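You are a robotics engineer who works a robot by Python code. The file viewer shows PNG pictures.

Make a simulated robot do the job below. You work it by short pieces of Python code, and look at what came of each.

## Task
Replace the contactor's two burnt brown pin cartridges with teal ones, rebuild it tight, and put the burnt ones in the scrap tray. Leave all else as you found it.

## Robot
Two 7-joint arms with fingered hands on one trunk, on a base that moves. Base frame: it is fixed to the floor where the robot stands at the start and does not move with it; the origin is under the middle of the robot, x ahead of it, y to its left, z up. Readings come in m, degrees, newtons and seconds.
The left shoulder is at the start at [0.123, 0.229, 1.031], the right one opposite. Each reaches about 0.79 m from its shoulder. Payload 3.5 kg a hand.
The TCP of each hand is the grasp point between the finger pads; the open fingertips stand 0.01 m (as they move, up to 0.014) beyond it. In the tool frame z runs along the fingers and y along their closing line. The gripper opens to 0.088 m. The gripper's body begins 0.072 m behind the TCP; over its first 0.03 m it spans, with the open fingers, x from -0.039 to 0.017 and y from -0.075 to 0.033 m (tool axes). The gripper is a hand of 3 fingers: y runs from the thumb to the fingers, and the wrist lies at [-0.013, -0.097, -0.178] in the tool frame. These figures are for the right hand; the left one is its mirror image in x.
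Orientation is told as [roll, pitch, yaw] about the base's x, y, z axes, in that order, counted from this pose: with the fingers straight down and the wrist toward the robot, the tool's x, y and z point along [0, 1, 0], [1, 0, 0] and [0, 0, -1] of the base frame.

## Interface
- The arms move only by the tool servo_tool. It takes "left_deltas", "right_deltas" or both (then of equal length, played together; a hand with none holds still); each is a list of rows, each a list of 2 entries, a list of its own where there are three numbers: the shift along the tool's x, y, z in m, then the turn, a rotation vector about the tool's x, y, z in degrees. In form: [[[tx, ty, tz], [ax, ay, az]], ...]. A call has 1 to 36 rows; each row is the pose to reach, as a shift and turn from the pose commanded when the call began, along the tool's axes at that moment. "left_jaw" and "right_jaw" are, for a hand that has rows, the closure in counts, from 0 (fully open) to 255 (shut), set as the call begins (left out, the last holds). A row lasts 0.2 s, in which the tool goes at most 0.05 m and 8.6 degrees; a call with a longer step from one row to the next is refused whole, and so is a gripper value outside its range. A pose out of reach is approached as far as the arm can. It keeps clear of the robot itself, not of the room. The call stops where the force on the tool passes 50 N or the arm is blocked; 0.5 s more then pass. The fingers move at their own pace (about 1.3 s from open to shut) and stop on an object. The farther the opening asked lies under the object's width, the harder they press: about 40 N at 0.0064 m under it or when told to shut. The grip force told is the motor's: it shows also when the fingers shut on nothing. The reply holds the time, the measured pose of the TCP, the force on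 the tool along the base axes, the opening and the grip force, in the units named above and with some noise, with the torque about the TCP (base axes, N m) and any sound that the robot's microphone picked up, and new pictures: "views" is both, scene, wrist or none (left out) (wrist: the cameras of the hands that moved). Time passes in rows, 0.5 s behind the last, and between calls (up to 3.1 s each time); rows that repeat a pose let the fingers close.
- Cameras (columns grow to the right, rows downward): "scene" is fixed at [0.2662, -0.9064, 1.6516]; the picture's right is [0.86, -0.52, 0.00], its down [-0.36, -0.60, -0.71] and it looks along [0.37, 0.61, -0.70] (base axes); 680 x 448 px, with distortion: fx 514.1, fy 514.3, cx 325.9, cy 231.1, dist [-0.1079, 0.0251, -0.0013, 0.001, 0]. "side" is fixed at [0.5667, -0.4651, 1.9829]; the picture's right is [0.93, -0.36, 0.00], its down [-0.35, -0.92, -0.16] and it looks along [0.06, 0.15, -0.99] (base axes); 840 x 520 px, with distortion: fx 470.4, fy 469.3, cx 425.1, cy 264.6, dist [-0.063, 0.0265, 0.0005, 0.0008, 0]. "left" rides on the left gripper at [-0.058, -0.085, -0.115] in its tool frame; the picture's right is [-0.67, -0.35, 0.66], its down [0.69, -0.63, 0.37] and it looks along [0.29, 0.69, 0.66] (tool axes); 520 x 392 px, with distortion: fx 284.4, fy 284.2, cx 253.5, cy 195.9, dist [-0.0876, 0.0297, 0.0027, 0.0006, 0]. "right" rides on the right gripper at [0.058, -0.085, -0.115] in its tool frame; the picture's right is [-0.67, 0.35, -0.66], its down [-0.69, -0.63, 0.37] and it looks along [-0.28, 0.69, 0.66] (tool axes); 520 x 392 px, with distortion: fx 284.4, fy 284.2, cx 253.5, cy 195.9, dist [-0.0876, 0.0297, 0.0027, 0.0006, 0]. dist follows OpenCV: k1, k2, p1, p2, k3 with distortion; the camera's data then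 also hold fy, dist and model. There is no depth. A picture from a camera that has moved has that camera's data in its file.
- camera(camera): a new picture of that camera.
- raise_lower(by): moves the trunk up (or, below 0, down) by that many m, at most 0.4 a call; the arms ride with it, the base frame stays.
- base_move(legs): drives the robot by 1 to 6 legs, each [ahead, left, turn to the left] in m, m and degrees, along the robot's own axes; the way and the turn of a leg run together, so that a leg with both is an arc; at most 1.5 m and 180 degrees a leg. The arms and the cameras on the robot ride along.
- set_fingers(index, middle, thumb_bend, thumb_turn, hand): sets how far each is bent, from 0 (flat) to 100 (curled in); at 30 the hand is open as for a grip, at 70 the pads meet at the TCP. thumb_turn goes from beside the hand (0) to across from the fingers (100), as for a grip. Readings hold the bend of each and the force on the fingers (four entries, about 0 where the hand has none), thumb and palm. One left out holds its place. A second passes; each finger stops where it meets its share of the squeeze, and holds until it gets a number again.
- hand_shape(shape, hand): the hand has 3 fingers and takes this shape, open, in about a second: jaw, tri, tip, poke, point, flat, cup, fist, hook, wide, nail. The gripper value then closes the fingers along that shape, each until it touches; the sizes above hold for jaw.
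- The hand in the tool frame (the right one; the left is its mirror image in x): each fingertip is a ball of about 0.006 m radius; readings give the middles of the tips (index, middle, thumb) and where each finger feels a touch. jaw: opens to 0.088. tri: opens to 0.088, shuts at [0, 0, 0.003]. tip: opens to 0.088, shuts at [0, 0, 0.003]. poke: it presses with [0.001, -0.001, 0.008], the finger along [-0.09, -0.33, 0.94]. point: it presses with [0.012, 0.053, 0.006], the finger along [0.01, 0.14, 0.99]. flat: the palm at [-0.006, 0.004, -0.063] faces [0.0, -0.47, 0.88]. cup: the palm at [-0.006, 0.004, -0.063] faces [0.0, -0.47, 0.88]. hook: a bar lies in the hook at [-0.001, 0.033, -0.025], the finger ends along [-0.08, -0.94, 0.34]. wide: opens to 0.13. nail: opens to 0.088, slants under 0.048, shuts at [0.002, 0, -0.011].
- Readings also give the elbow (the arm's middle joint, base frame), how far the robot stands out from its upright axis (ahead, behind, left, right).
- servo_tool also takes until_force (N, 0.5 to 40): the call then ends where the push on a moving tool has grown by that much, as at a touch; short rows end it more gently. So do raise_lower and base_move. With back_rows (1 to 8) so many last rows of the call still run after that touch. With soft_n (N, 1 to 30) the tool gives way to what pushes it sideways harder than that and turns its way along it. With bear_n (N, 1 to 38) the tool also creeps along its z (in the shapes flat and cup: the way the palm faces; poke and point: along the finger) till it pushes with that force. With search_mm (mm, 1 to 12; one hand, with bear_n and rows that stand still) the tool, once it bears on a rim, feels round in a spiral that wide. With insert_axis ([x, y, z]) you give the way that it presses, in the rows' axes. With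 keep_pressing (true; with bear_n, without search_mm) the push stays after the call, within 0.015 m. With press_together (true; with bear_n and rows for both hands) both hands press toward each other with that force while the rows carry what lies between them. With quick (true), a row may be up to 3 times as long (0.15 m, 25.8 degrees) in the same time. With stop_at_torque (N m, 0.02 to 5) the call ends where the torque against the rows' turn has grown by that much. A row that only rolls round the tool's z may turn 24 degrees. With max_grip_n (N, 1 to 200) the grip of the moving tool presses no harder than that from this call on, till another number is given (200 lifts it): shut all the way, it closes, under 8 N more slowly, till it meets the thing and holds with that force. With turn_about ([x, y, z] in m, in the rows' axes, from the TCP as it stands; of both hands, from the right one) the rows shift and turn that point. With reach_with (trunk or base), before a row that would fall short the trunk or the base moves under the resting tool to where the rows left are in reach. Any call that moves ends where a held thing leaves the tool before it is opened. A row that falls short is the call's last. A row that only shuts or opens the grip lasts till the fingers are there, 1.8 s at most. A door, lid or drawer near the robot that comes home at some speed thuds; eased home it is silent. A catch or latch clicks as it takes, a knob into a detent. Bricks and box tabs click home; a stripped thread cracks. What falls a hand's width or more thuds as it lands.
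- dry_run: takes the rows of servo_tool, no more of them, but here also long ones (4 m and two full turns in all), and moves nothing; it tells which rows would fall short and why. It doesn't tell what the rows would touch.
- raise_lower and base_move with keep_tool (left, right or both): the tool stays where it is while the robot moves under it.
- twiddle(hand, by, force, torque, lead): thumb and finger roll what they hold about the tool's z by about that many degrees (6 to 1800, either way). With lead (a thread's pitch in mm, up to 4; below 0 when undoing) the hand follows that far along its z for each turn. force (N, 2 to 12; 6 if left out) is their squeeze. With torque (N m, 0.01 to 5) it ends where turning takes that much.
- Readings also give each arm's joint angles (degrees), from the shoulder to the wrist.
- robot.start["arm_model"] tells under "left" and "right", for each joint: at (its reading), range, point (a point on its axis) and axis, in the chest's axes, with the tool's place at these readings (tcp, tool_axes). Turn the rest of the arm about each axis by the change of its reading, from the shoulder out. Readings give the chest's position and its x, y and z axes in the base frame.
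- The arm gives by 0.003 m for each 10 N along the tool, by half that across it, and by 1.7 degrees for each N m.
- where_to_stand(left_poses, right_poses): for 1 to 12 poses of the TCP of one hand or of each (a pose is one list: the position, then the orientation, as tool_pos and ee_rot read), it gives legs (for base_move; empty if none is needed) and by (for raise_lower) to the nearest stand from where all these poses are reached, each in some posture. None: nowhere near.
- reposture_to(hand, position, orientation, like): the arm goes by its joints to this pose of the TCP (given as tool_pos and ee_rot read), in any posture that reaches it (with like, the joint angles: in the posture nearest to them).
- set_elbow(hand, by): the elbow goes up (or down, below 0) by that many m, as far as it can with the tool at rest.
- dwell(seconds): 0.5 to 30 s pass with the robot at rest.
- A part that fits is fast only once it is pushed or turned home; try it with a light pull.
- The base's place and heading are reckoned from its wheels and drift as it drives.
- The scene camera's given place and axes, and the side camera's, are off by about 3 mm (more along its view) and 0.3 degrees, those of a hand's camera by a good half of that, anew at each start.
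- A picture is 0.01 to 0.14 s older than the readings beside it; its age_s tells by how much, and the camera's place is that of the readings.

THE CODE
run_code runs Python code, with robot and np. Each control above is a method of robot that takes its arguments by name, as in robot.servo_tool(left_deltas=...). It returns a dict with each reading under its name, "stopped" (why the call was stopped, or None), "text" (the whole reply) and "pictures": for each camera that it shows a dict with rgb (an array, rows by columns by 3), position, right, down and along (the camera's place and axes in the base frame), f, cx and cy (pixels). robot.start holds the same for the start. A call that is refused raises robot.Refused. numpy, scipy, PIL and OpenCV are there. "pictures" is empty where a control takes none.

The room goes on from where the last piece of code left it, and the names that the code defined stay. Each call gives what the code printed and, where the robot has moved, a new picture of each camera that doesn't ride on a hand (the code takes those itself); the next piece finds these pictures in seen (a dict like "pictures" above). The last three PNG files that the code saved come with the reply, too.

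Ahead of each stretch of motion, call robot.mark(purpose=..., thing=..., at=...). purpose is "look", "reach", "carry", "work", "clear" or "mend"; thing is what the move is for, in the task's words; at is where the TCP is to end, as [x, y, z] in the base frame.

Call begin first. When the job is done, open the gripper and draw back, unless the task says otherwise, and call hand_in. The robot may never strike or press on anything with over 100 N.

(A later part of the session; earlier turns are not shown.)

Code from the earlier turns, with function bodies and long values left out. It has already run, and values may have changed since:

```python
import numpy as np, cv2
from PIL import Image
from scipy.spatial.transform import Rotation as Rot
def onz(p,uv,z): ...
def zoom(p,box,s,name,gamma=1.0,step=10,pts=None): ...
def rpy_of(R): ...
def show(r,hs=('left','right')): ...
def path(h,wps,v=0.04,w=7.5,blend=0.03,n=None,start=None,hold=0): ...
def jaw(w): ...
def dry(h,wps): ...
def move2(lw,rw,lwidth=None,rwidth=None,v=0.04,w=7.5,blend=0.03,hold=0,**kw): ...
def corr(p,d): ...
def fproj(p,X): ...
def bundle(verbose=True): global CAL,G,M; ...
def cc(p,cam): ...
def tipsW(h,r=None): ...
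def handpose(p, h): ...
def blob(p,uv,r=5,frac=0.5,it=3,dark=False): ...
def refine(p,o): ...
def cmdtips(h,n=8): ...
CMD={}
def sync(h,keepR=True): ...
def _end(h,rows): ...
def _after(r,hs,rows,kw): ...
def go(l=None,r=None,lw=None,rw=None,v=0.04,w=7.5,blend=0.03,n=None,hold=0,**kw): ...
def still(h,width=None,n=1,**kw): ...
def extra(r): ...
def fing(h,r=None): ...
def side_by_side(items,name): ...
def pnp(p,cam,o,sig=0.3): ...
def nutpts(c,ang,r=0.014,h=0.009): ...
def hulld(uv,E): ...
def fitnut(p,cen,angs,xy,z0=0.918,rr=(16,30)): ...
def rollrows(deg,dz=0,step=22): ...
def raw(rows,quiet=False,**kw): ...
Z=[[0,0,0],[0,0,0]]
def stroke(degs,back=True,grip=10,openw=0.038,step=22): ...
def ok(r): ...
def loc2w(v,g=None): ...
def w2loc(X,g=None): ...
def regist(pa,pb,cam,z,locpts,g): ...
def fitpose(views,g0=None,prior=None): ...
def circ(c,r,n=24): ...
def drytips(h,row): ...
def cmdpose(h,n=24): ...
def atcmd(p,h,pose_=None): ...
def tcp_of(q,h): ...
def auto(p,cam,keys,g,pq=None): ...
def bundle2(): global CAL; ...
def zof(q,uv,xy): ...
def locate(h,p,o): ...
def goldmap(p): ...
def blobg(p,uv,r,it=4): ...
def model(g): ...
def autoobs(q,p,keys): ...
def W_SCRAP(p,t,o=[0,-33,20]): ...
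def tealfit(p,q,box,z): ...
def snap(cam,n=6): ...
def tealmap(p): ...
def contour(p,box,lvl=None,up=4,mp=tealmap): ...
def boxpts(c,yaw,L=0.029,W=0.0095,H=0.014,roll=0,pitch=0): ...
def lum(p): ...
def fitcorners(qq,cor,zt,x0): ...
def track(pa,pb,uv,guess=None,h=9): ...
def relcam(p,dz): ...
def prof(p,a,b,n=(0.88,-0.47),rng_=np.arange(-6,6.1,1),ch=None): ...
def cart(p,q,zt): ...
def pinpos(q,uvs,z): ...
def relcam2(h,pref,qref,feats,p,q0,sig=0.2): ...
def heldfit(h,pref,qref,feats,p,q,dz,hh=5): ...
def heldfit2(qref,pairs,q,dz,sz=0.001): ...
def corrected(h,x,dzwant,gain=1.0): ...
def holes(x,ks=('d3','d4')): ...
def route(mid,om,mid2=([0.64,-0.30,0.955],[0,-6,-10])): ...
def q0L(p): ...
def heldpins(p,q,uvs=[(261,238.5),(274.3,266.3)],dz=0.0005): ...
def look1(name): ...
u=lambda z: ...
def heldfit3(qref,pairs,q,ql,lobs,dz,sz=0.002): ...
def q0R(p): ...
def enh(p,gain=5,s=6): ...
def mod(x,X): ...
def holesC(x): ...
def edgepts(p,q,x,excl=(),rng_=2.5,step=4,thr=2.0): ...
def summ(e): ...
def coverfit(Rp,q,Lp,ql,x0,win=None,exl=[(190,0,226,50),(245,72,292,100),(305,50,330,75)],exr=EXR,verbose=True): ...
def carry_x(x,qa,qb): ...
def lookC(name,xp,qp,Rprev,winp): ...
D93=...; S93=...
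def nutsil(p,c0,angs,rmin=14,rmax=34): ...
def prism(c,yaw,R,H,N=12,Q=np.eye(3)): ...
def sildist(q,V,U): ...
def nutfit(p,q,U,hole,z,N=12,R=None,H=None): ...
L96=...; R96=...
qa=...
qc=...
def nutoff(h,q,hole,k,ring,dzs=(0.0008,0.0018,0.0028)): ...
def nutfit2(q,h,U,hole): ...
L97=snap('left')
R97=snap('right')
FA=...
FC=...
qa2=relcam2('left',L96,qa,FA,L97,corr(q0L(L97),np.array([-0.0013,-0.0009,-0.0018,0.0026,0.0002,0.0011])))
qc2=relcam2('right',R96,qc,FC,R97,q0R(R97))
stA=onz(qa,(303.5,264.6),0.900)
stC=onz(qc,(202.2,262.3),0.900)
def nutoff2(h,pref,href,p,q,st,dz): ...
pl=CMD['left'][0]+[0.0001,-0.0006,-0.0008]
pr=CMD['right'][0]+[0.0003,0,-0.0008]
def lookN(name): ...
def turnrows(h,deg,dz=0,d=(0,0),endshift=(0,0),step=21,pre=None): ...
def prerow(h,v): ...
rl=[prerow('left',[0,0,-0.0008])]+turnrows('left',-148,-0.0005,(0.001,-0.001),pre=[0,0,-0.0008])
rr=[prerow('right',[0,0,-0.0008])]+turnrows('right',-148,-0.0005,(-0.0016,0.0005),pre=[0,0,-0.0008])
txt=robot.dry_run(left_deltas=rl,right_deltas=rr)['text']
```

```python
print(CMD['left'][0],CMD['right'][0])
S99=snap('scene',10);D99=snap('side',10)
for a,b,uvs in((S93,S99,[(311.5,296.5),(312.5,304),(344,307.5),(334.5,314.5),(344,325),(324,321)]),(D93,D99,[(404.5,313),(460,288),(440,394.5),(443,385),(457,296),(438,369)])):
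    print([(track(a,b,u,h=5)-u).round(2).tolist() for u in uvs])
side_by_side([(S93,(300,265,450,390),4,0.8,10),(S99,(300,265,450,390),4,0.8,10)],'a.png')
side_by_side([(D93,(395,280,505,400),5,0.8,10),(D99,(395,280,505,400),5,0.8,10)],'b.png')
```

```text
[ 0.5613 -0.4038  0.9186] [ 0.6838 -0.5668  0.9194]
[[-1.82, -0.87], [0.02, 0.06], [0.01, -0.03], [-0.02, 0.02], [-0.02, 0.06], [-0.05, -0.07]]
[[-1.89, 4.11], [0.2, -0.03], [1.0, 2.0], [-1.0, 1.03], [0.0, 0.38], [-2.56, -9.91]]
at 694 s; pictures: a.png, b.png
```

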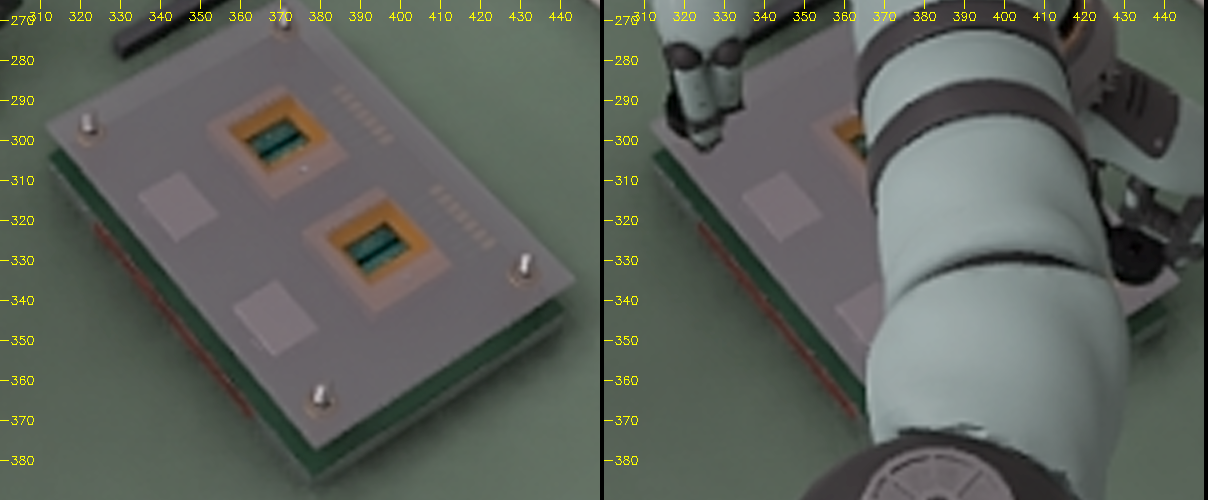

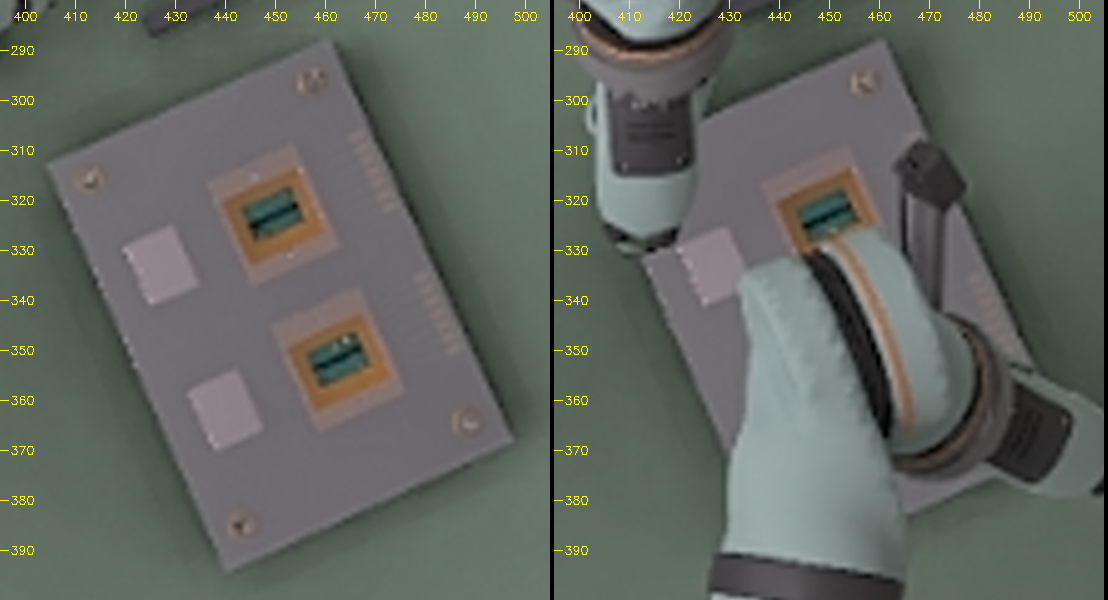

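```python
NUT={'left':dict(c0=np.array([0.5626,-0.4031]),c1=np.array([0.5626,-0.4031]),y0=44,y1=-106,z=0.9190),
     'right':dict(c0=np.array([0.6831,-0.5682]),c1=np.array([0.6838,-0.5677]),y0=100,y1=-50,z=0.9193)}
def yawof(h): return rpy_of(CMD[h][1])[2]
def sweep(h,y,c,z,step=21):
    p,R=CMD[h];deg=y-yawof(h);return turnrows(h,deg,z-p[2],(0,0),np.array(c)-p[:2],step)
def pad(rows):
    n=max(len(x) for x in rows.values());return {h:x+[x[-1]]*(n-len(x)) for h,x in rows.items()}
def back(hs=('left','right'),w=0.036):
    rows=pad({h:[Z]+sweep(h,NUT[h]['y0'],NUT[h]['c0'],NUT[h]['z']) for h in hs})
    r=raw(rows,quiet=True,**{h+'_jaw':jaw(w) for h in hs})
    if not ok(r): show(r,hs);extra(r)
    return r
def fwd(hs=('left','right'),grip=10,step=21,**kw):
    rows={}
    for h in hs:
        N=NUT[h];rows[h]=[Z]+sweep(h,N['y1'],N['c1'],N['z']-(N['y0']-N['y1'])/360*0.001,step)
    y={h:yawof(h) for h in hs}
    r=raw(pad(rows),quiet=True,max_grip_n=grip,**{h+'_jaw':255 for h in hs},**kw)
    for h in hs:
        d=y[h]-yawof(h);NUT[h]['z']-=d/360*0.001;NUT[h]['turned']=NUT[h].get('turned',0)+d
        print(r['t'],h,'turned',round(NUT[h]['turned']),'z',r[h+'_tool_pos'][2],'F',r[h+'_ft_force'],'T',r[h+'_wrist_torque'],'w',r[h+'_gripper_width'],'g',r[h+'_grip_force'],r.get(h+'_touch'))
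    if not ok(r): extra(r)
    return r
for h in NUT: NUT[h]['turned']=148
r=back();show(r)
def lookS(name,dzl=0.0,dzr=0.0):
    L=snap('left');R=snap('right');g=globals();g['L'+name]=L;g['R'+name]=R
    side_by_side([(L,(235,210,325,300),6,0.45,10),(R,(185,210,275,300),6,0.45,10)],'a.png');return L,R
L,R=lookS('100')
qa2=relcam2('left',L96,qa,FA,L,corr(q0L(L),np.array([-0.0013,-0.0009,-0.0018,0.0026,0.0002,0.0011])))
qc2=relcam2('right',R96,qc,[FC[i] for i in(0,2,3,4,5,6,7,8,9,11)],R,q0R(R))
for h,q,st in(('left',qa2,stA),('right',qc2,stC)):
    print(h,'tcp-stud',(tcp_of(q,h)[0]-st)[:2].round(4),{z:fproj(q,np.r_[st[:2],z][None])[0].round(1).tolist() for z in(0.916,0.919,0.922)})
```

```text
t 698.1 stopped: None
  left [0.5625, -0.404, 0.919] [-0.2, 0.3, 44.2] F [0.3, 0.2, 0.3] T [-0.03, 0.05, 0.03] w 0.0349 g 0.1 q [129.6, 22.9, -115.2, 96.2, 118.5, -90.4, 165.1]
  right [0.6818, -0.5681, 0.9192] [-0.1, -0.1, 100.0] F [-0.1, 0.3, 0.4] T [0.0, -0.04, 0.0] w 0.0363 g 0.0 q [83.8, 38.2, -51.3, 46.1, 141.5, -105.7, -44.5]
tcp [ 0.5626 -0.4031  0.9201] [-0.04  0.25 44.09] res [0.2 0.1 0.1 0.3 0.2 0.2 0.1 0.1 0.  0.1 0.3 0.6]
tcp [ 0.6839 -0.5669  0.9182] [ -0.06  -0.11 100.17] res [0.5 0.3 0.1 0.2 0.5 0.5 0.2 0.6 0.4 0.6]
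left tcp-stud [-0.0001 -0.0007] {0.916: [271.0, 250.8], 0.919: [267.6, 249.5], 0.922: [264.1, 248.2]}
right tcp-stud [-0.0003  0.0006] {0.916: [237.6, 252.0], 0.919: [241.1, 250.7], 0.922: [244.7, 249.4]}
at 698 s; pictures: scene, side, a.png
```

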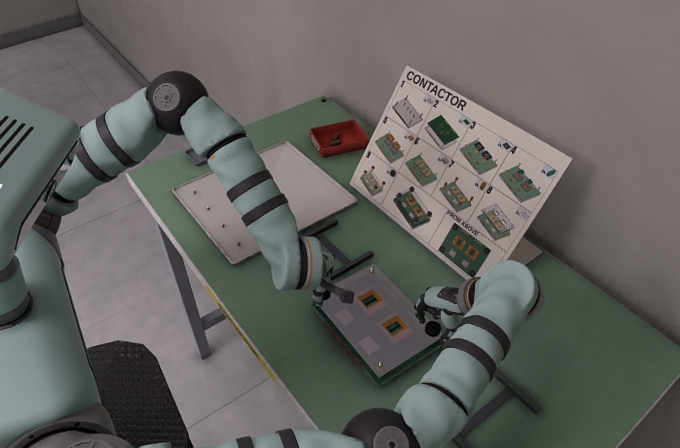

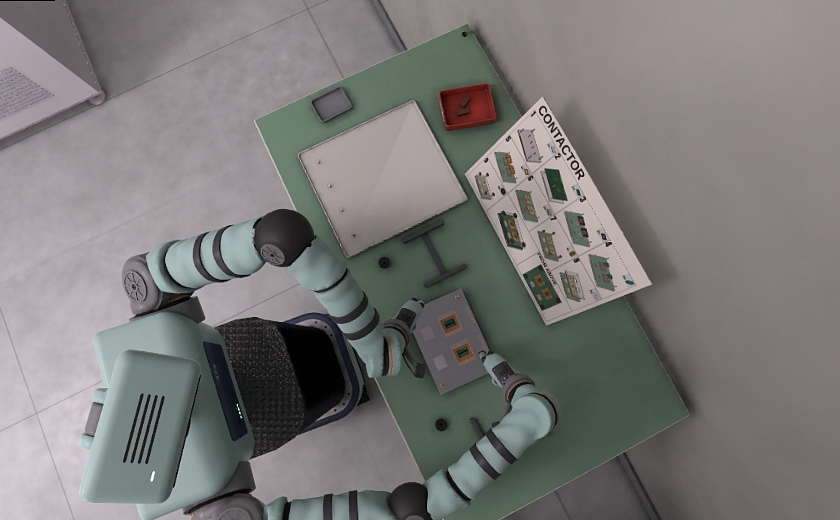

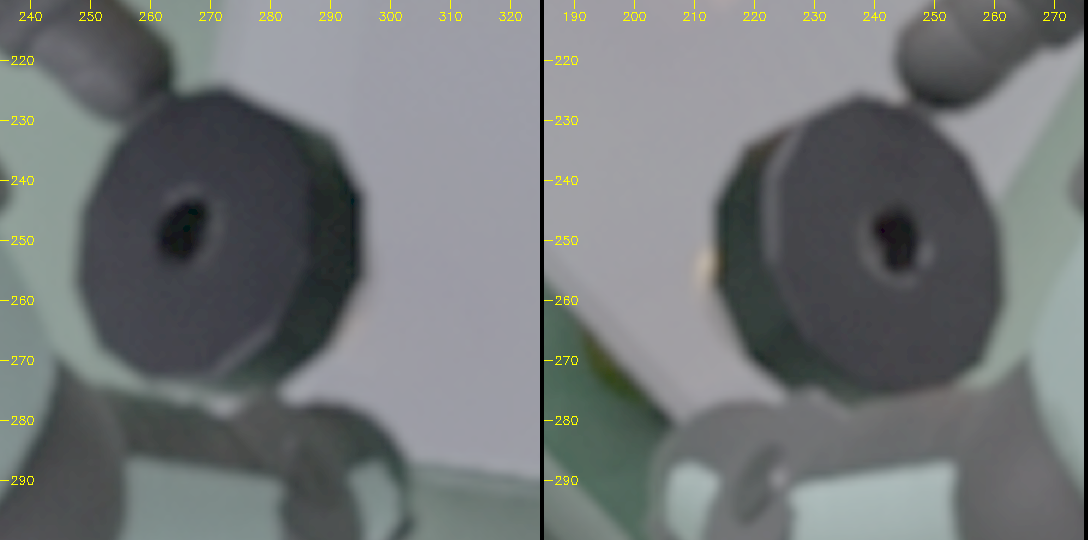

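```python
NUT['left']['c0']+=[0,0.0004];NUT['right']['c0']+=[0.0002,-0.0003]
for i in range(3):
    r=fwd()
    if not ok(r) or min(r['left_gripper_width'],r['right_gripper_width'])<0.017: break
    r=back()
    if not ok(r): break
def height(name,hl=(265.7,248.3),hr=(243.6,250.3)):
    L,R=lookS(name)
    qa2=relcam2('left',L96,qa,FA,L,corr(q0L(L),np.array([-0.0013,-0.0009,-0.0018,0.0026,0.0002,0.0011])))
    qc2=relcam2('right',R96,qc,[FC[i] for i in(0,2,3,4,5,6,7,8,9,11)],R,q0R(R))
    for h,p,pr_,q,st,h0 in(('left',L,L100,qa2,stA,hl),('right',R,R100,qc2,stC,hr)):
        u=track(pr_,p,h0,h=22);zs=np.arange(0.912,0.926,0.0001);e=np.linalg.norm(fproj(q,np.array([[*st[:2],z] for z in zs]))-u,axis=1)
        print(h,'tcp-stud',(tcp_of(q,h)[0]-st)[:2].round(4),'hole',u.round(1),'top z',zs[e.argmin()].round(4),e.min().round(2),'tcp z',tcp_of(q,h)[0][2].round(4))
height('101')
```

```text
701.6 left turned 298 z 0.9185 F [1.1, 1.3, 1.4] T [-0.01, -0.01, 0.05] w 0.0208 g 10.2 [[0.0005, 0.013, 0.0025], None, [-0.0013, -0.0135, 0.0009]]
701.6 right turned 298 z 0.92 F [1.1, -0.7, -0.1] T [-0.02, 0.02, 0.04] w 0.0214 g 10.1 [[0.0006, 0.0131, 0.0032], None, [0.0007, -0.0126, 0.0026]]
708.6 left turned 448 z 0.9179 F [2.8, -0.7, 1.7] T [0.02, -0.01, 0.02] w 0.0196 g 10.0 [[0.0006, 0.0131, 0.0041], None, [-0.0013, -0.0128, 0.0034]]
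708.6 right turned 448 z 0.9194 F [3.5, 0.2, 0.4] T [0.02, -0.01, 0.04] w 0.0193 g 10.4 [[0.0007, 0.0137, 0.004], None, [0.0014, -0.0132, 0.0018]]
715.5 left turned 598 z 0.9174 F [0.5, 0.8, 1.1] T [0.01, -0.02, 0.0] w 0.0202 g 4.8 [[-0.0004, 0.0131, 0.0027], None, [-0.0013, -0.0131, 0.0035]]
715.5 right turned 598 z 0.9177 F [1.6, 0.3, 1.3] T [0.03, 0.03, 0.02] w 0.0233 g 9.7 [[0.001, 0.0138, 0.0033], None, [-0.0003, -0.0121, 0.0021]]
tcp [ 0.5622 -0.4026  0.9185] [-0.03  0.08 43.96] res [0.4 0.5 0.2 0.3 0.1 0.4 0.1 0.4 0.  0.1 0.2 0.4]
tcp [ 0.6837 -0.5675  0.9176] [ -0.11  -0.02 100.14] res [0.6 0.2 0.2 0.1 0.3 0.4 0.2 0.7 0.3 0.4]
left tcp-stud [-0.0005 -0.0003] hole [266.1 247.3] top z 0.9196 0.65 tcp z 0.9185
right tcp-stud [-0.0005 -0.    ] hole [243.6 250.5] top z 0.9195 0.83 tcp z 0.9176
at 719 s; pictures: scene, side, a.png
```

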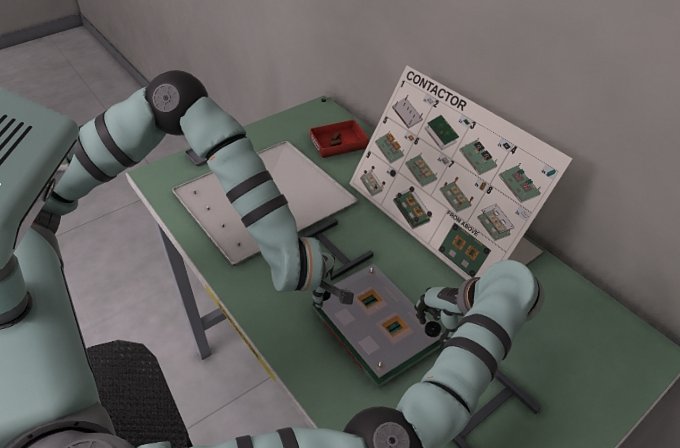

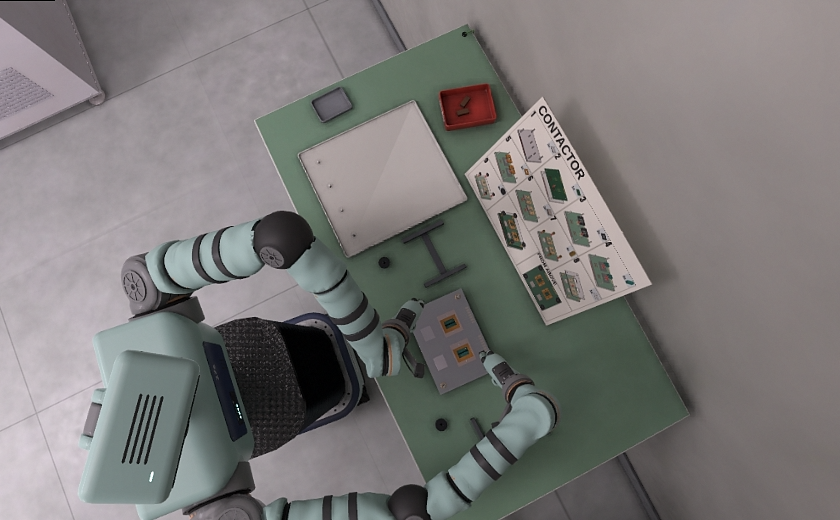

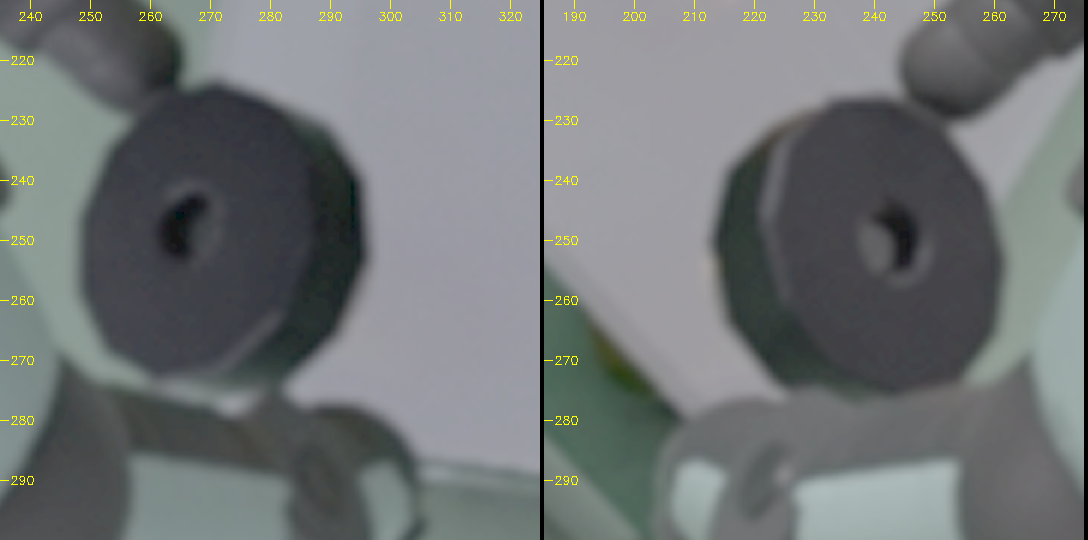

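```python
def _after(r,hs,rows,kw):
    odd=r.get('stopped') or 'out of reach' in r['text'] or any(k in kw for k in('bear_n','soft_n','search_mm'))
    for h in hs:
        CMD[h]=_end(h,rows[h])
        if odd: sync(h)
for h in NUT: NUT[h]['c1']+=[0.0003,0];NUT[h]['c0']+=[0.0003,0]
for i in range(5):
    r=fwd(stop_at_torque=0.13)
    if not ok(r) or min(r['left_gripper_width'],r['right_gripper_width'])<0.017: break
    r=back()
    if not ok(r): break
if ok(r): height('102')
else: lookS('102');show(r)
```

```text
723.0 left turned 748 z 0.9174 F [0.1, -1.9, 0.2] T [0.01, -0.01, 0.01] w 0.021 g 10.0 [[0.0001, 0.0129, 0.0035], None, [0.0006, -0.0134, 0.0026]]
723.0 right turned 748 z 0.9181 F [0.3, 1.0, 0.7] T [0.03, -0.02, 0.02] w 0.0237 g 4.8 [[0.0003, 0.013, 0.0034], None, [0.0015, -0.0135, 0.0019]]
729.8 left turned 898 z 0.9175 F [1.1, -1.3, 1.1] T [-0.02, 0.01, 0.02] w 0.0234 g 10.2 [[-0.0009, 0.0144, 0.0026], None, [0.0008, -0.0134, 0.0015]]
729.8 right turned 898 z 0.9159 F [-1.5, 2.2, 0.8] T [0.01, 0.0, 0.02] w 0.0221 g 10.1 [[-0.0005, 0.0135, 0.0038], None, [-0.0019, -0.0129, 0.0021]]
737.6 left turned 1048 z 0.9154 F [0.2, -0.6, 2.0] T [0.02, 0.0, 0.0] w 0.0206 g 10.2 [[0.0003, 0.0135, 0.0026], None, [-0.0003, -0.0131, 0.0027]]
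737.6 right turned 1048 z 0.9164 F [-1.3, 0.0, 0.1] T [-0.02, 0.02, 0.05] w 0.0238 g 9.6 [[0.0, 0.0137, 0.0029], None, [0.0002, -0.0126, 0.0024]]
745.5 left turned 1198 z 0.9153 F [3.1, -0.4, 0.3] T [0.0, -0.02, 0.06] w 0.0199 g 9.6 [[0.0011, 0.0135, 0.0035], None, [-0.0003, -0.0129, 0.002]]
745.5 right turned 1198 z 0.917 F [2.1, -0.1, 0.0] T [0.03, -0.01, 0.05] w 0.0233 g 9.8 [[0.0007, 0.0127, 0.0035], None, [-0.0008, -0.0129, 0.002]]
753.1 left turned 1348 z 0.9152 F [0.8, 1.4, -0.2] T [-0.02, 0.01, 0.01] w 0.025 g 9.7 [[-0.0005, 0.0131, 0.0024], None, [0.0003, -0.0138, 0.0026]]
753.1 right turned 1348 z 0.9155 F [-0.8, 0.7, 0.3] T [0.01, -0.01, 0.0] w 0.0218 g 4.2 [[-0.0001, 0.0129, 0.0033], None, [-0.0008, -0.0128, 0.0022]]
tcp [ 0.563  -0.4023  0.9161] [-0.01  0.07 44.03] res [0.4 0.1 0.3 0.3 0.4 0.3 0.2 0.3 0.  0.1 0.4 0.4]
tcp [ 0.6841 -0.5677  0.9148] [ -0.08   0.06 100.18] res [1.1 0.9 0.1 0.1 0.5 0.4 0.6 0.7 0.2 0.7]
left tcp-stud [0.0003 0.0001] hole [265.4 248.4] top z 0.9179 0.73 tcp z 0.9161
right tcp-stud [-0.0001 -0.0003] hole [244.7 249.2] top z 0.9178 0.91 tcp z 0.9148
at 757 s; pictures: scene, side, a.png
```

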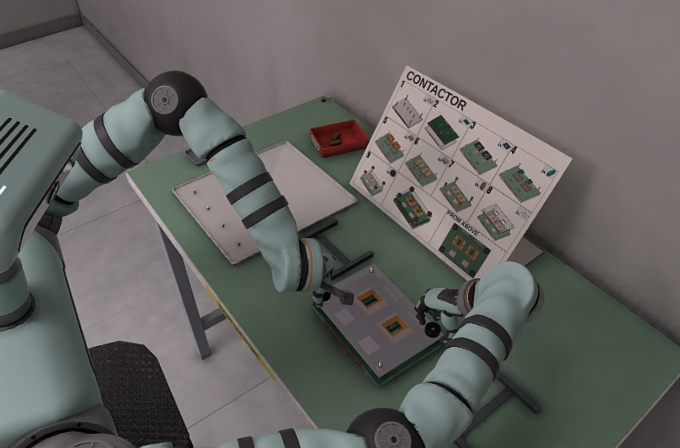

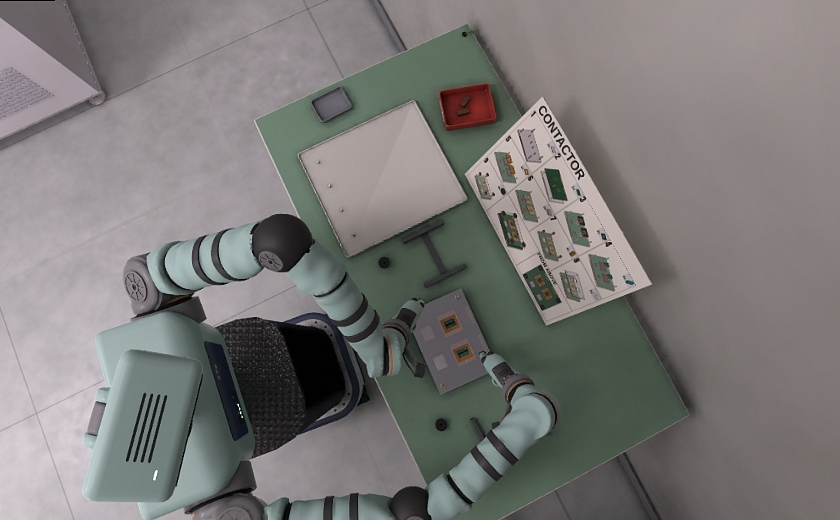

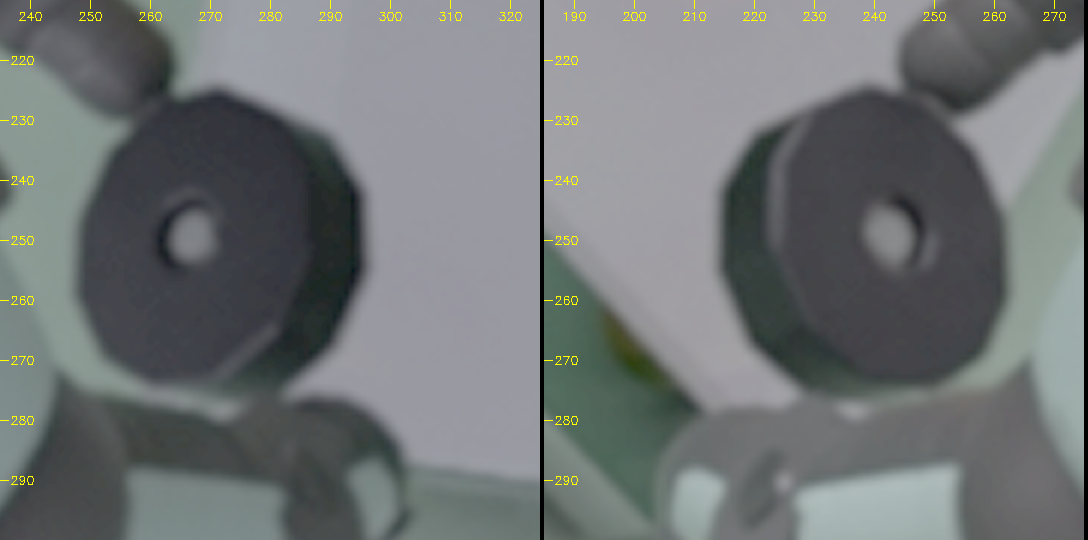

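```python
for i in range(3):
    NUT['left']['z']=0.9155;NUT['right']['z']=0.9164
    r=fwd(stop_at_torque=0.13,step=17,grip=11)
    if not ok(r) or min(r['left_gripper_width'],r['right_gripper_width'])<0.017: break
    NUT['left']['z']=0.9155;NUT['right']['z']=0.9164
    r=back()
    if not ok(r): break
if ok(r): height('103')
else: lookS('103');show(r);fing('left');fing('right')
```

```text
760.6 left turned 1498 z 0.9146 F [0.6, -1.2, 1.0] T [-0.02, 0.02, 0.05] w 0.0228 g 11.1 [[0.0003, 0.0139, 0.003], None, [-0.001, -0.0138, 0.0013]]
760.6 right turned 1498 z 0.9164 F [1.0, 1.3, -0.2] T [-0.03, 0.01, 0.06] w 0.0199 g 4.6 [[-0.0007, 0.0127, 0.004], None, [-0.0003, -0.0134, 0.003]]
767.6 left turned 1639 z 0.9138 F [-3.0, -1.2, 0.1] T [-0.02, 0.0, 0.14] w 0.0232 g 11.5 [[0.0009, 0.0145, 0.0032], None, [-0.0014, -0.0132, 0.0017]]
767.6 right turned 1639 z 0.9159 F [2.2, -0.6, 1.4] T [0.0, 0.04, 0.17] w 0.02 g 11.3 [[0.0003, 0.0123, 0.0037], None, [-0.0005, -0.0143, 0.0029]]
   >> left_touch: [[0.0009, 0.0145, 0.0032], -, [-0.0014, -0.0132, 0.0017]]
   >> right_touch: [[0.0003, 0.0123, 0.0037], -, [-0.0005, -0.0143, 0.0029]]
   >> stopped in row 11 (left hand): the torque grew by the amount asked; the commanded pose is now the measured one
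t 767.6 stopped: stopped in row 11 (left hand): the torque grew by the amount asked; the commanded pose is now the measured one
  left [0.5621, -0.4025, 0.9138] [-0.3, -0.2, -97.3] F [-3.0, -1.2, 0.1] T [-0.02, 0.0, 0.14] w 0.0232 g 11.5 q [96.3, 47.7, -83.8, 90.8, 136.8, -58.9, -30.2]
  right [0.6837, -0.5691, 0.9159] [0.2, -0.3, -41.3] F [2.2, -0.6, 1.4] T [0.0, 0.04, 0.17] w 0.02 g 11.3 q [100.8, 44.3, -89.5, 85.3, 94.6, -103.3, 139.8]
   left tips [[0.0005, 0.0169, 0.0031], [0.0062, -0.0025, -0.0489], [-0.0021, -0.0174, 0.0027]] ff [10.1, 0.1, 0.0, 0.0, 10.7, 0.1] bend [60.0, 100.0, 60.0, 100.0]
   right tips [[-0.0008, 0.0161, 0.0027], [-0.0072, -0.002, -0.049], [-0.0011, -0.0182, 0.0021]] ff [12.7, 0.0, 0.0, 0.0, 10.9, 0.1] bend [61.0, 100.0, 60.0, 100.0]
at 768 s; pictures: scene, side, a.png
```

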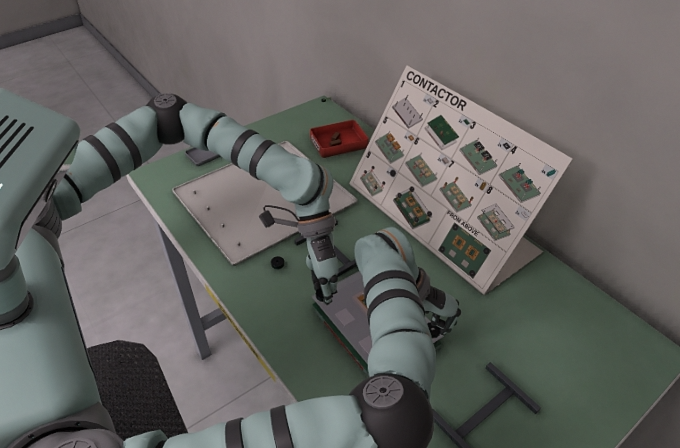

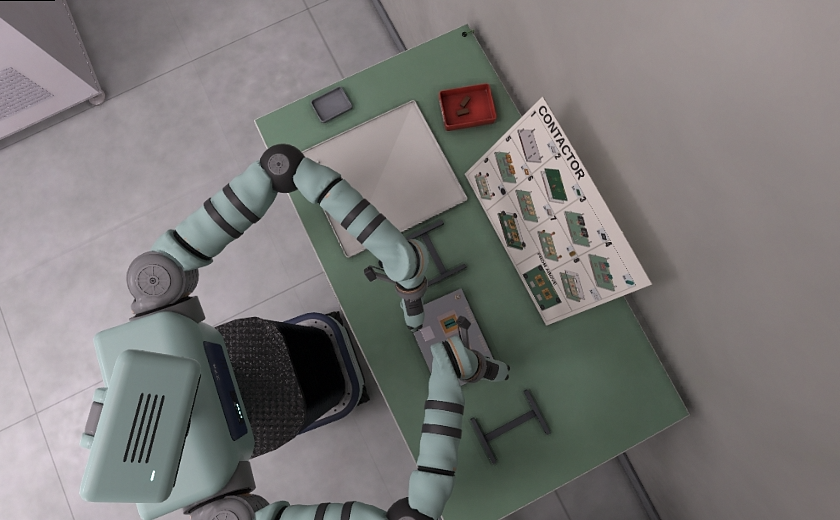

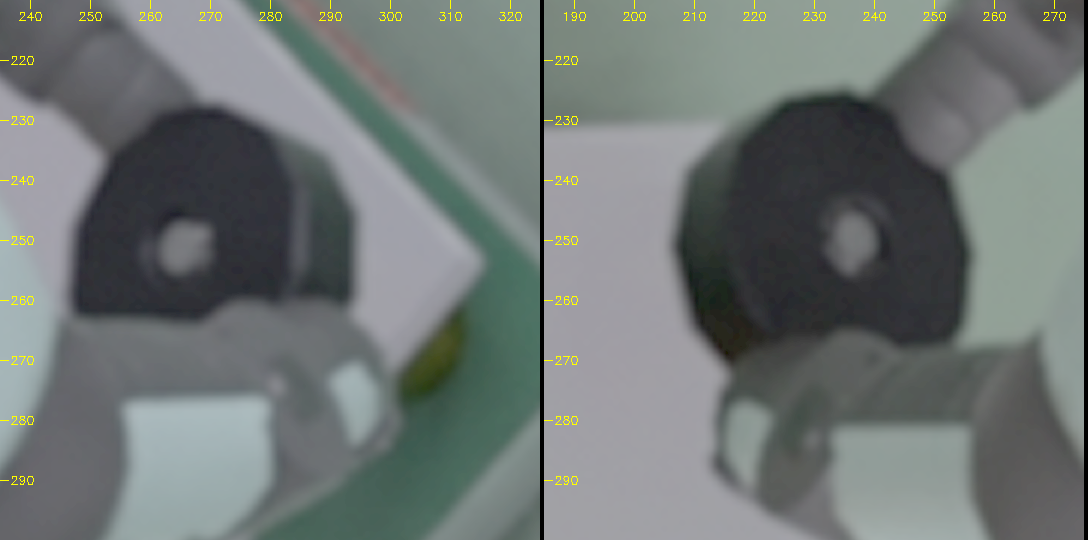

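```python
def meanT(n=20,hs=('left','right')):
    rs=[robot.camera(camera='scene') for i in range(n)]
    if 'left_wrist_torque' not in rs[0]: print(rs[0].keys(),rs[0]['text']);return
    for h in hs:
        T=np.array([x[h+'_wrist_torque'] for x in rs]);F=np.array([x[h+'_ft_force'] for x in rs]);print(h,'T',T.mean(0).round(3),T.std(0).round(3),'F',F.mean(0).round(2),rs[-1].get('t'))
meanT()
```

```text
dict_keys(['stopped', 'text', 'taken', 'pictures']) taken
at 768 s; pictures: none, as the robot has not moved
```

```python
rows={h:[Z]+[[[0,0,0],[0,0,a]] for a in(2,4,6,8,8,8)] for h in('left','right')}
r=raw(rows,max_grip_n=14,stop_at_torque=0.09);fing('left');fing('right')
L,R=lookS('104')
side_by_side([(L103,(235,210,325,300),6,0.45,10),(L104,(235,210,325,300),6,0.45,10)],'a.png')
side_by_side([(R103,(185,210,275,300),6,0.45,10),(R104,(185,210,275,300),6,0.45,10)],'b.png')
```

```text
t 769.2 stopped: None
  left [0.5618, -0.4019, 0.9139] [-0.2, -0.6, -105.4] F [-7.5, 2.4, 1.0] T [0.02, 0.0, 0.17] w 0.0215 g 14.7 q [94.5, 45.5, -80.9, 86.4, 142.1, -66.7, -37.9]
  right [0.6833, -0.5682, 0.9159] [0.2, -0.1, -49.8] F [0.4, -1.9, 0.9] T [-0.01, -0.04, 0.21] w 0.02 g 13.8 q [102.3, 41.5, -91.3, 81.1, 100.0, -107.7, 147.6]
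   >> left_mean force: [-6.34, 2.56, 1.69]
   >> left_touch: [[-0.0016, 0.0117, 0.0029], -, [0.0002, -0.0139, 0.0015]]
   >> right_mean force: [0.27, -2.32, -0.01]
   >> right_touch: [[-0.0008, 0.0126, 0.0026], -, [0.0006, -0.0137, 0.0022]]
   left tips [[-0.0024, 0.0146, 0.0032], [0.0062, -0.0025, -0.0489], [-0.0021, -0.0174, 0.0027]] ff [10.3, 0.1, 0.0, 0.1, 15.1, 0.1] bend [62.0, 100.0, 60.0, 100.0]
   right tips [[-0.0008, 0.0161, 0.0027], [-0.0072, -0.002, -0.049], [-0.0012, -0.0171, 0.0025]] ff [15.1, 0.0, 0.1, 0.0, 13.6, 0.1] bend [60.0, 100.0, 60.0, 100.0]
at 769 s; pictures: scene, side, a.png, b.png
```

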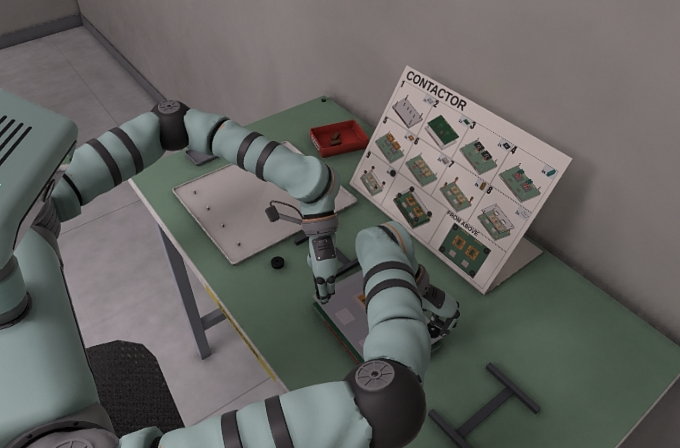

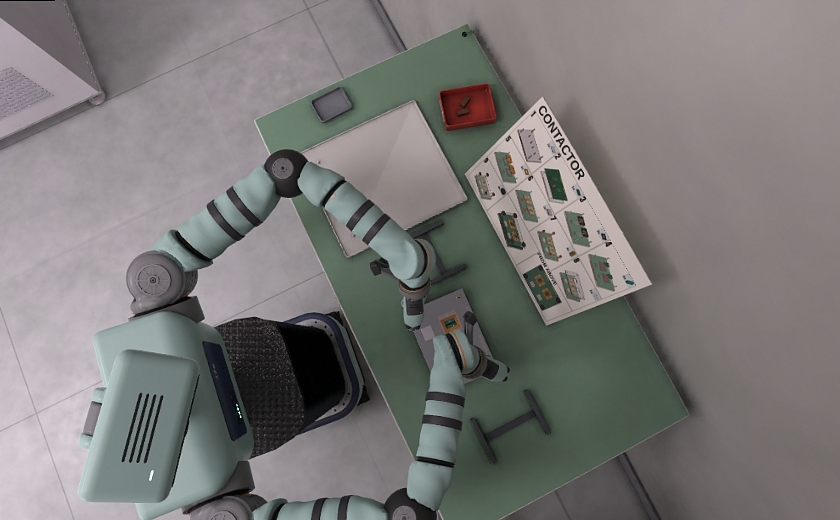

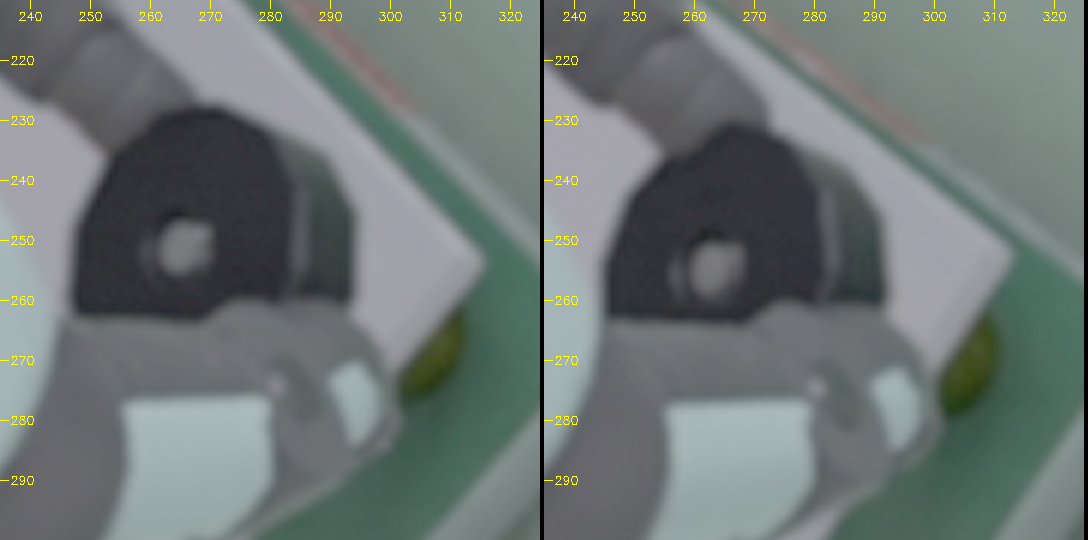

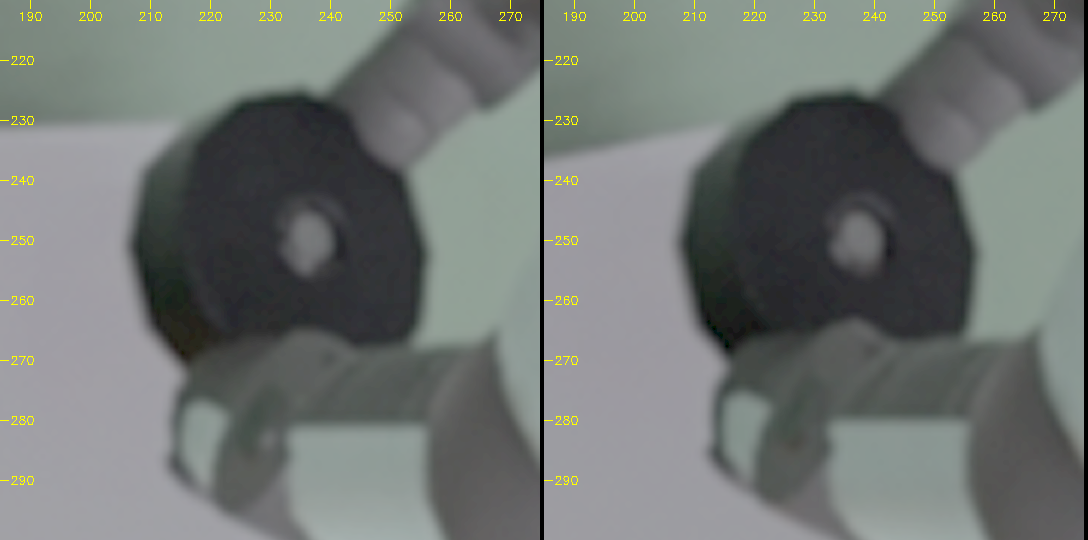

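```python
rl=turnrows('left',-9,0,(0.002,-0.002),(-0.0009,0.0003),step=2.5);rr=turnrows('right',-5,0,(0,0),(0,-0.0003),step=1.4)
rows=pad({'left':rl+[rl[-1]]*2,'right':rr+[rr[-1]]*2})
txt=robot.dry_run(left_deltas=rows['left'],right_deltas=rows['right'])['text'];print(txt)
if 'every row is in reach' in txt:
    r=raw(rows,stop_at_torque=0.08);fing('left');fing('right')
    L,R=lookS('105')
    side_by_side([(L104,(235,210,325,300),6,0.45,10),(L105,(235,210,325,300),6,0.45,10)],'a.png')
    side_by_side([(R104,(185,210,275,300),6,0.45,10),(R105,(185,210,275,300),6,0.45,10)],'b.png')
```

```text
every row is in reach
left fingertips at the last pose, as now bent (base frame): [[0.555, -0.415, 0.912], [0.57, -0.403, 0.964], [0.568, -0.386, 0.913]]
right fingertips at the last pose, as now bent (base frame): [[0.693, -0.582, 0.914], [0.676, -0.572, 0.966], [0.673, -0.556, 0.915]]
t 770.8 stopped: None
  left [0.5618, -0.4005, 0.9156] [-0.2, -0.6, -114.2] F [-6.9, 3.1, 0.8] T [0.0, -0.02, 0.18] w 0.021 g 14.3 q [93.6, 42.9, -78.9, 81.8, 147.3, -75.6, -44.4]
  right [0.6825, -0.5677, 0.9168] [0.2, -0.1, -54.5] F [0.9, -2.7, 0.1] T [-0.02, 0.02, 0.23] w 0.0198 g 13.4 q [103.2, 39.7, -92.4, 78.5, 103.6, -110.2, 152.1]
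   >> left_mean force: [-6.89, 2.57, 0.24]
   >> left_touch: [[-0.0008, 0.0106, 0.0031], -, [-0.0021, -0.0132, 0.0018]]
   >> right_mean force: [1.06, -2.25, 0.22]
   >> right_touch: [[-0.0007, 0.0129, 0.0028], -, [0.0, -0.0127, 0.0022]]
   left tips [[-0.0024, 0.0146, 0.0032], [0.0062, -0.0025, -0.0489], [-0.0031, -0.0157, 0.0021]] ff [11.2, 0.1, 0.0, 0.1, 15.9, 0.1] bend [62.0, 100.0, 60.0, 100.0]
   right tips [[-0.0008, 0.0161, 0.0027], [-0.0072, -0.002, -0.049], [-0.0012, -0.0171, 0.0025]] ff [15.4, 0.0, 0.1, 0.0, 13.3, 0.0] bend [60.0, 100.0, 60.0, 100.0]
at 771 s; pictures: scene, side, a.png, b.png
```

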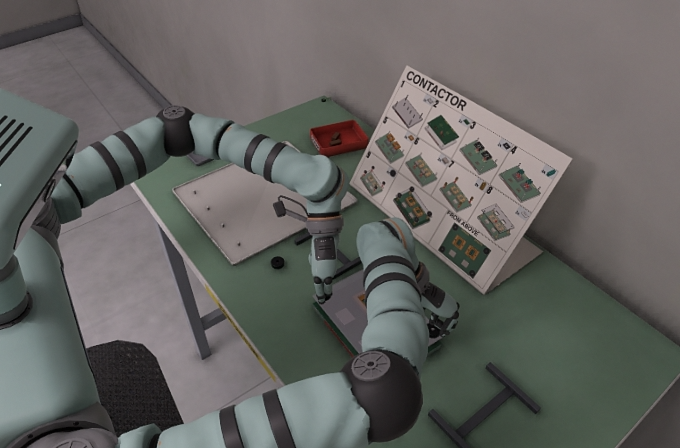

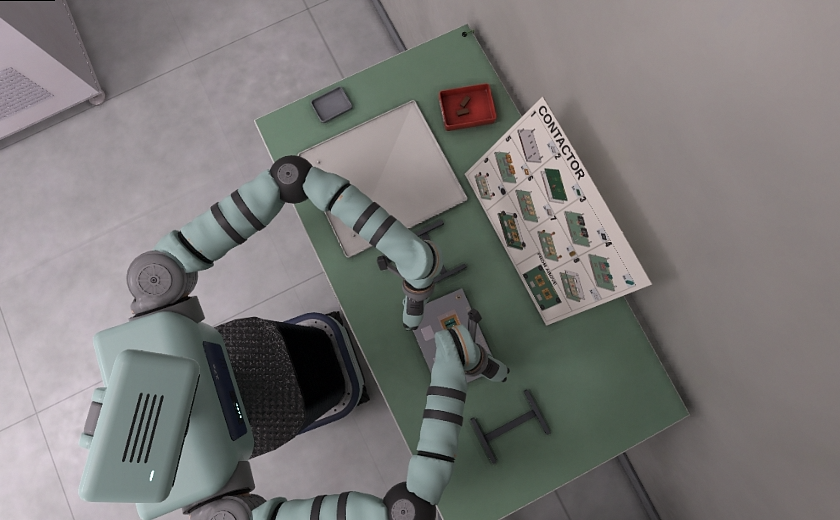

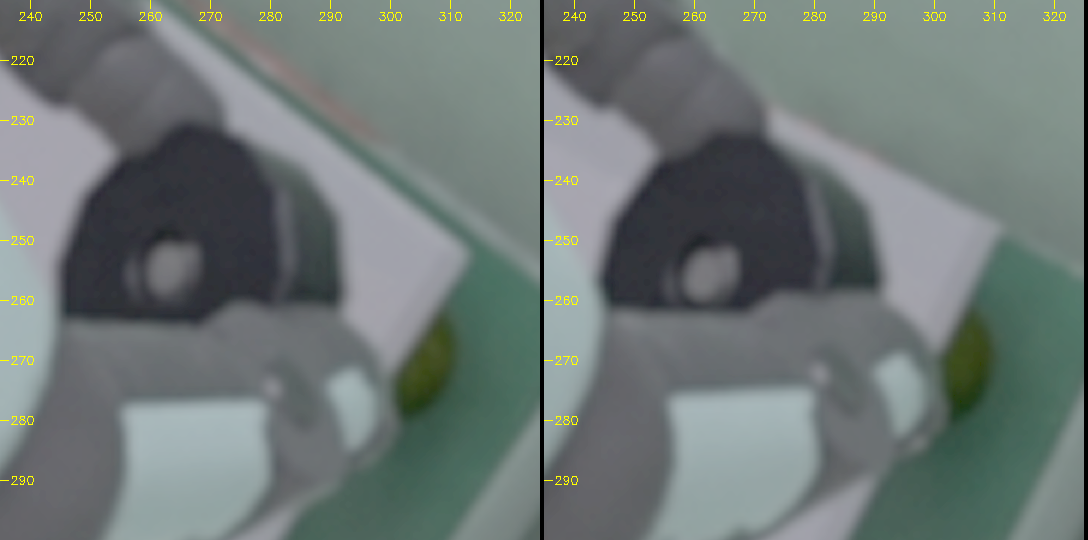

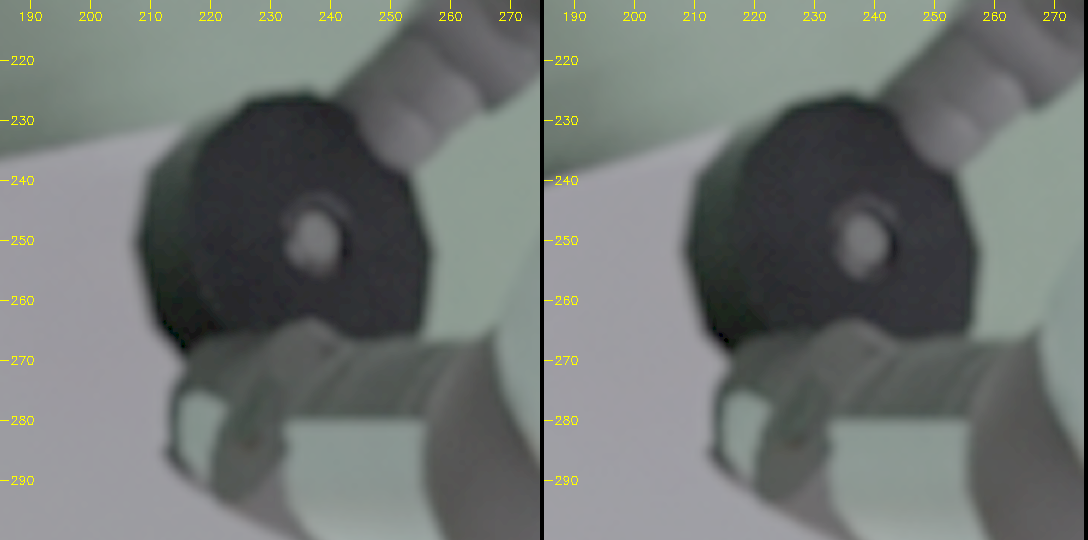

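```python
S105=snap('scene',10)
print([(track(S93,S105,u,h=5)-u).round(2).tolist() for u in [(312.5,304),(344,307.5),(334.5,314.5),(344,325),(324,321)]])
print(CMD['left'][0],yawof('left'),CMD['right'][0],yawof('right'))
q=cc(L105,'left');UL=nutsil(L105,(268,255),np.r_[np.arange(-65,10,4),np.arange(165,215,4)])
xx=nutfit2(q,'left',UL,np.array([261.8,255.5]));print(xx[:3],tcp_of(q,'left')[0])
zoom(L105,(235,215,315,285),10,'a.png',0.45,10,pts=fproj(q,prism(xx[:3],xx[3],0.0137,0.0088)))
```

```text
[[-0.27, -1.21], [0.35, -0.59], [0.22, -0.45], [0.16, -0.57], [0.01, -1.01]]
[ 0.5622 -0.4029  0.9154] -114.29996751817797 [ 0.6836 -0.5692  0.9165] -54.30004264686623
left [ 0.0049 -0.0002  0.0003] yaw 18.6 tilt about pinch 0.5 cost 7.7
[ 0.5644 -0.403   0.9137] [ 0.5599 -0.4012  0.914 ]
at 771 s; pictures: a.png
```

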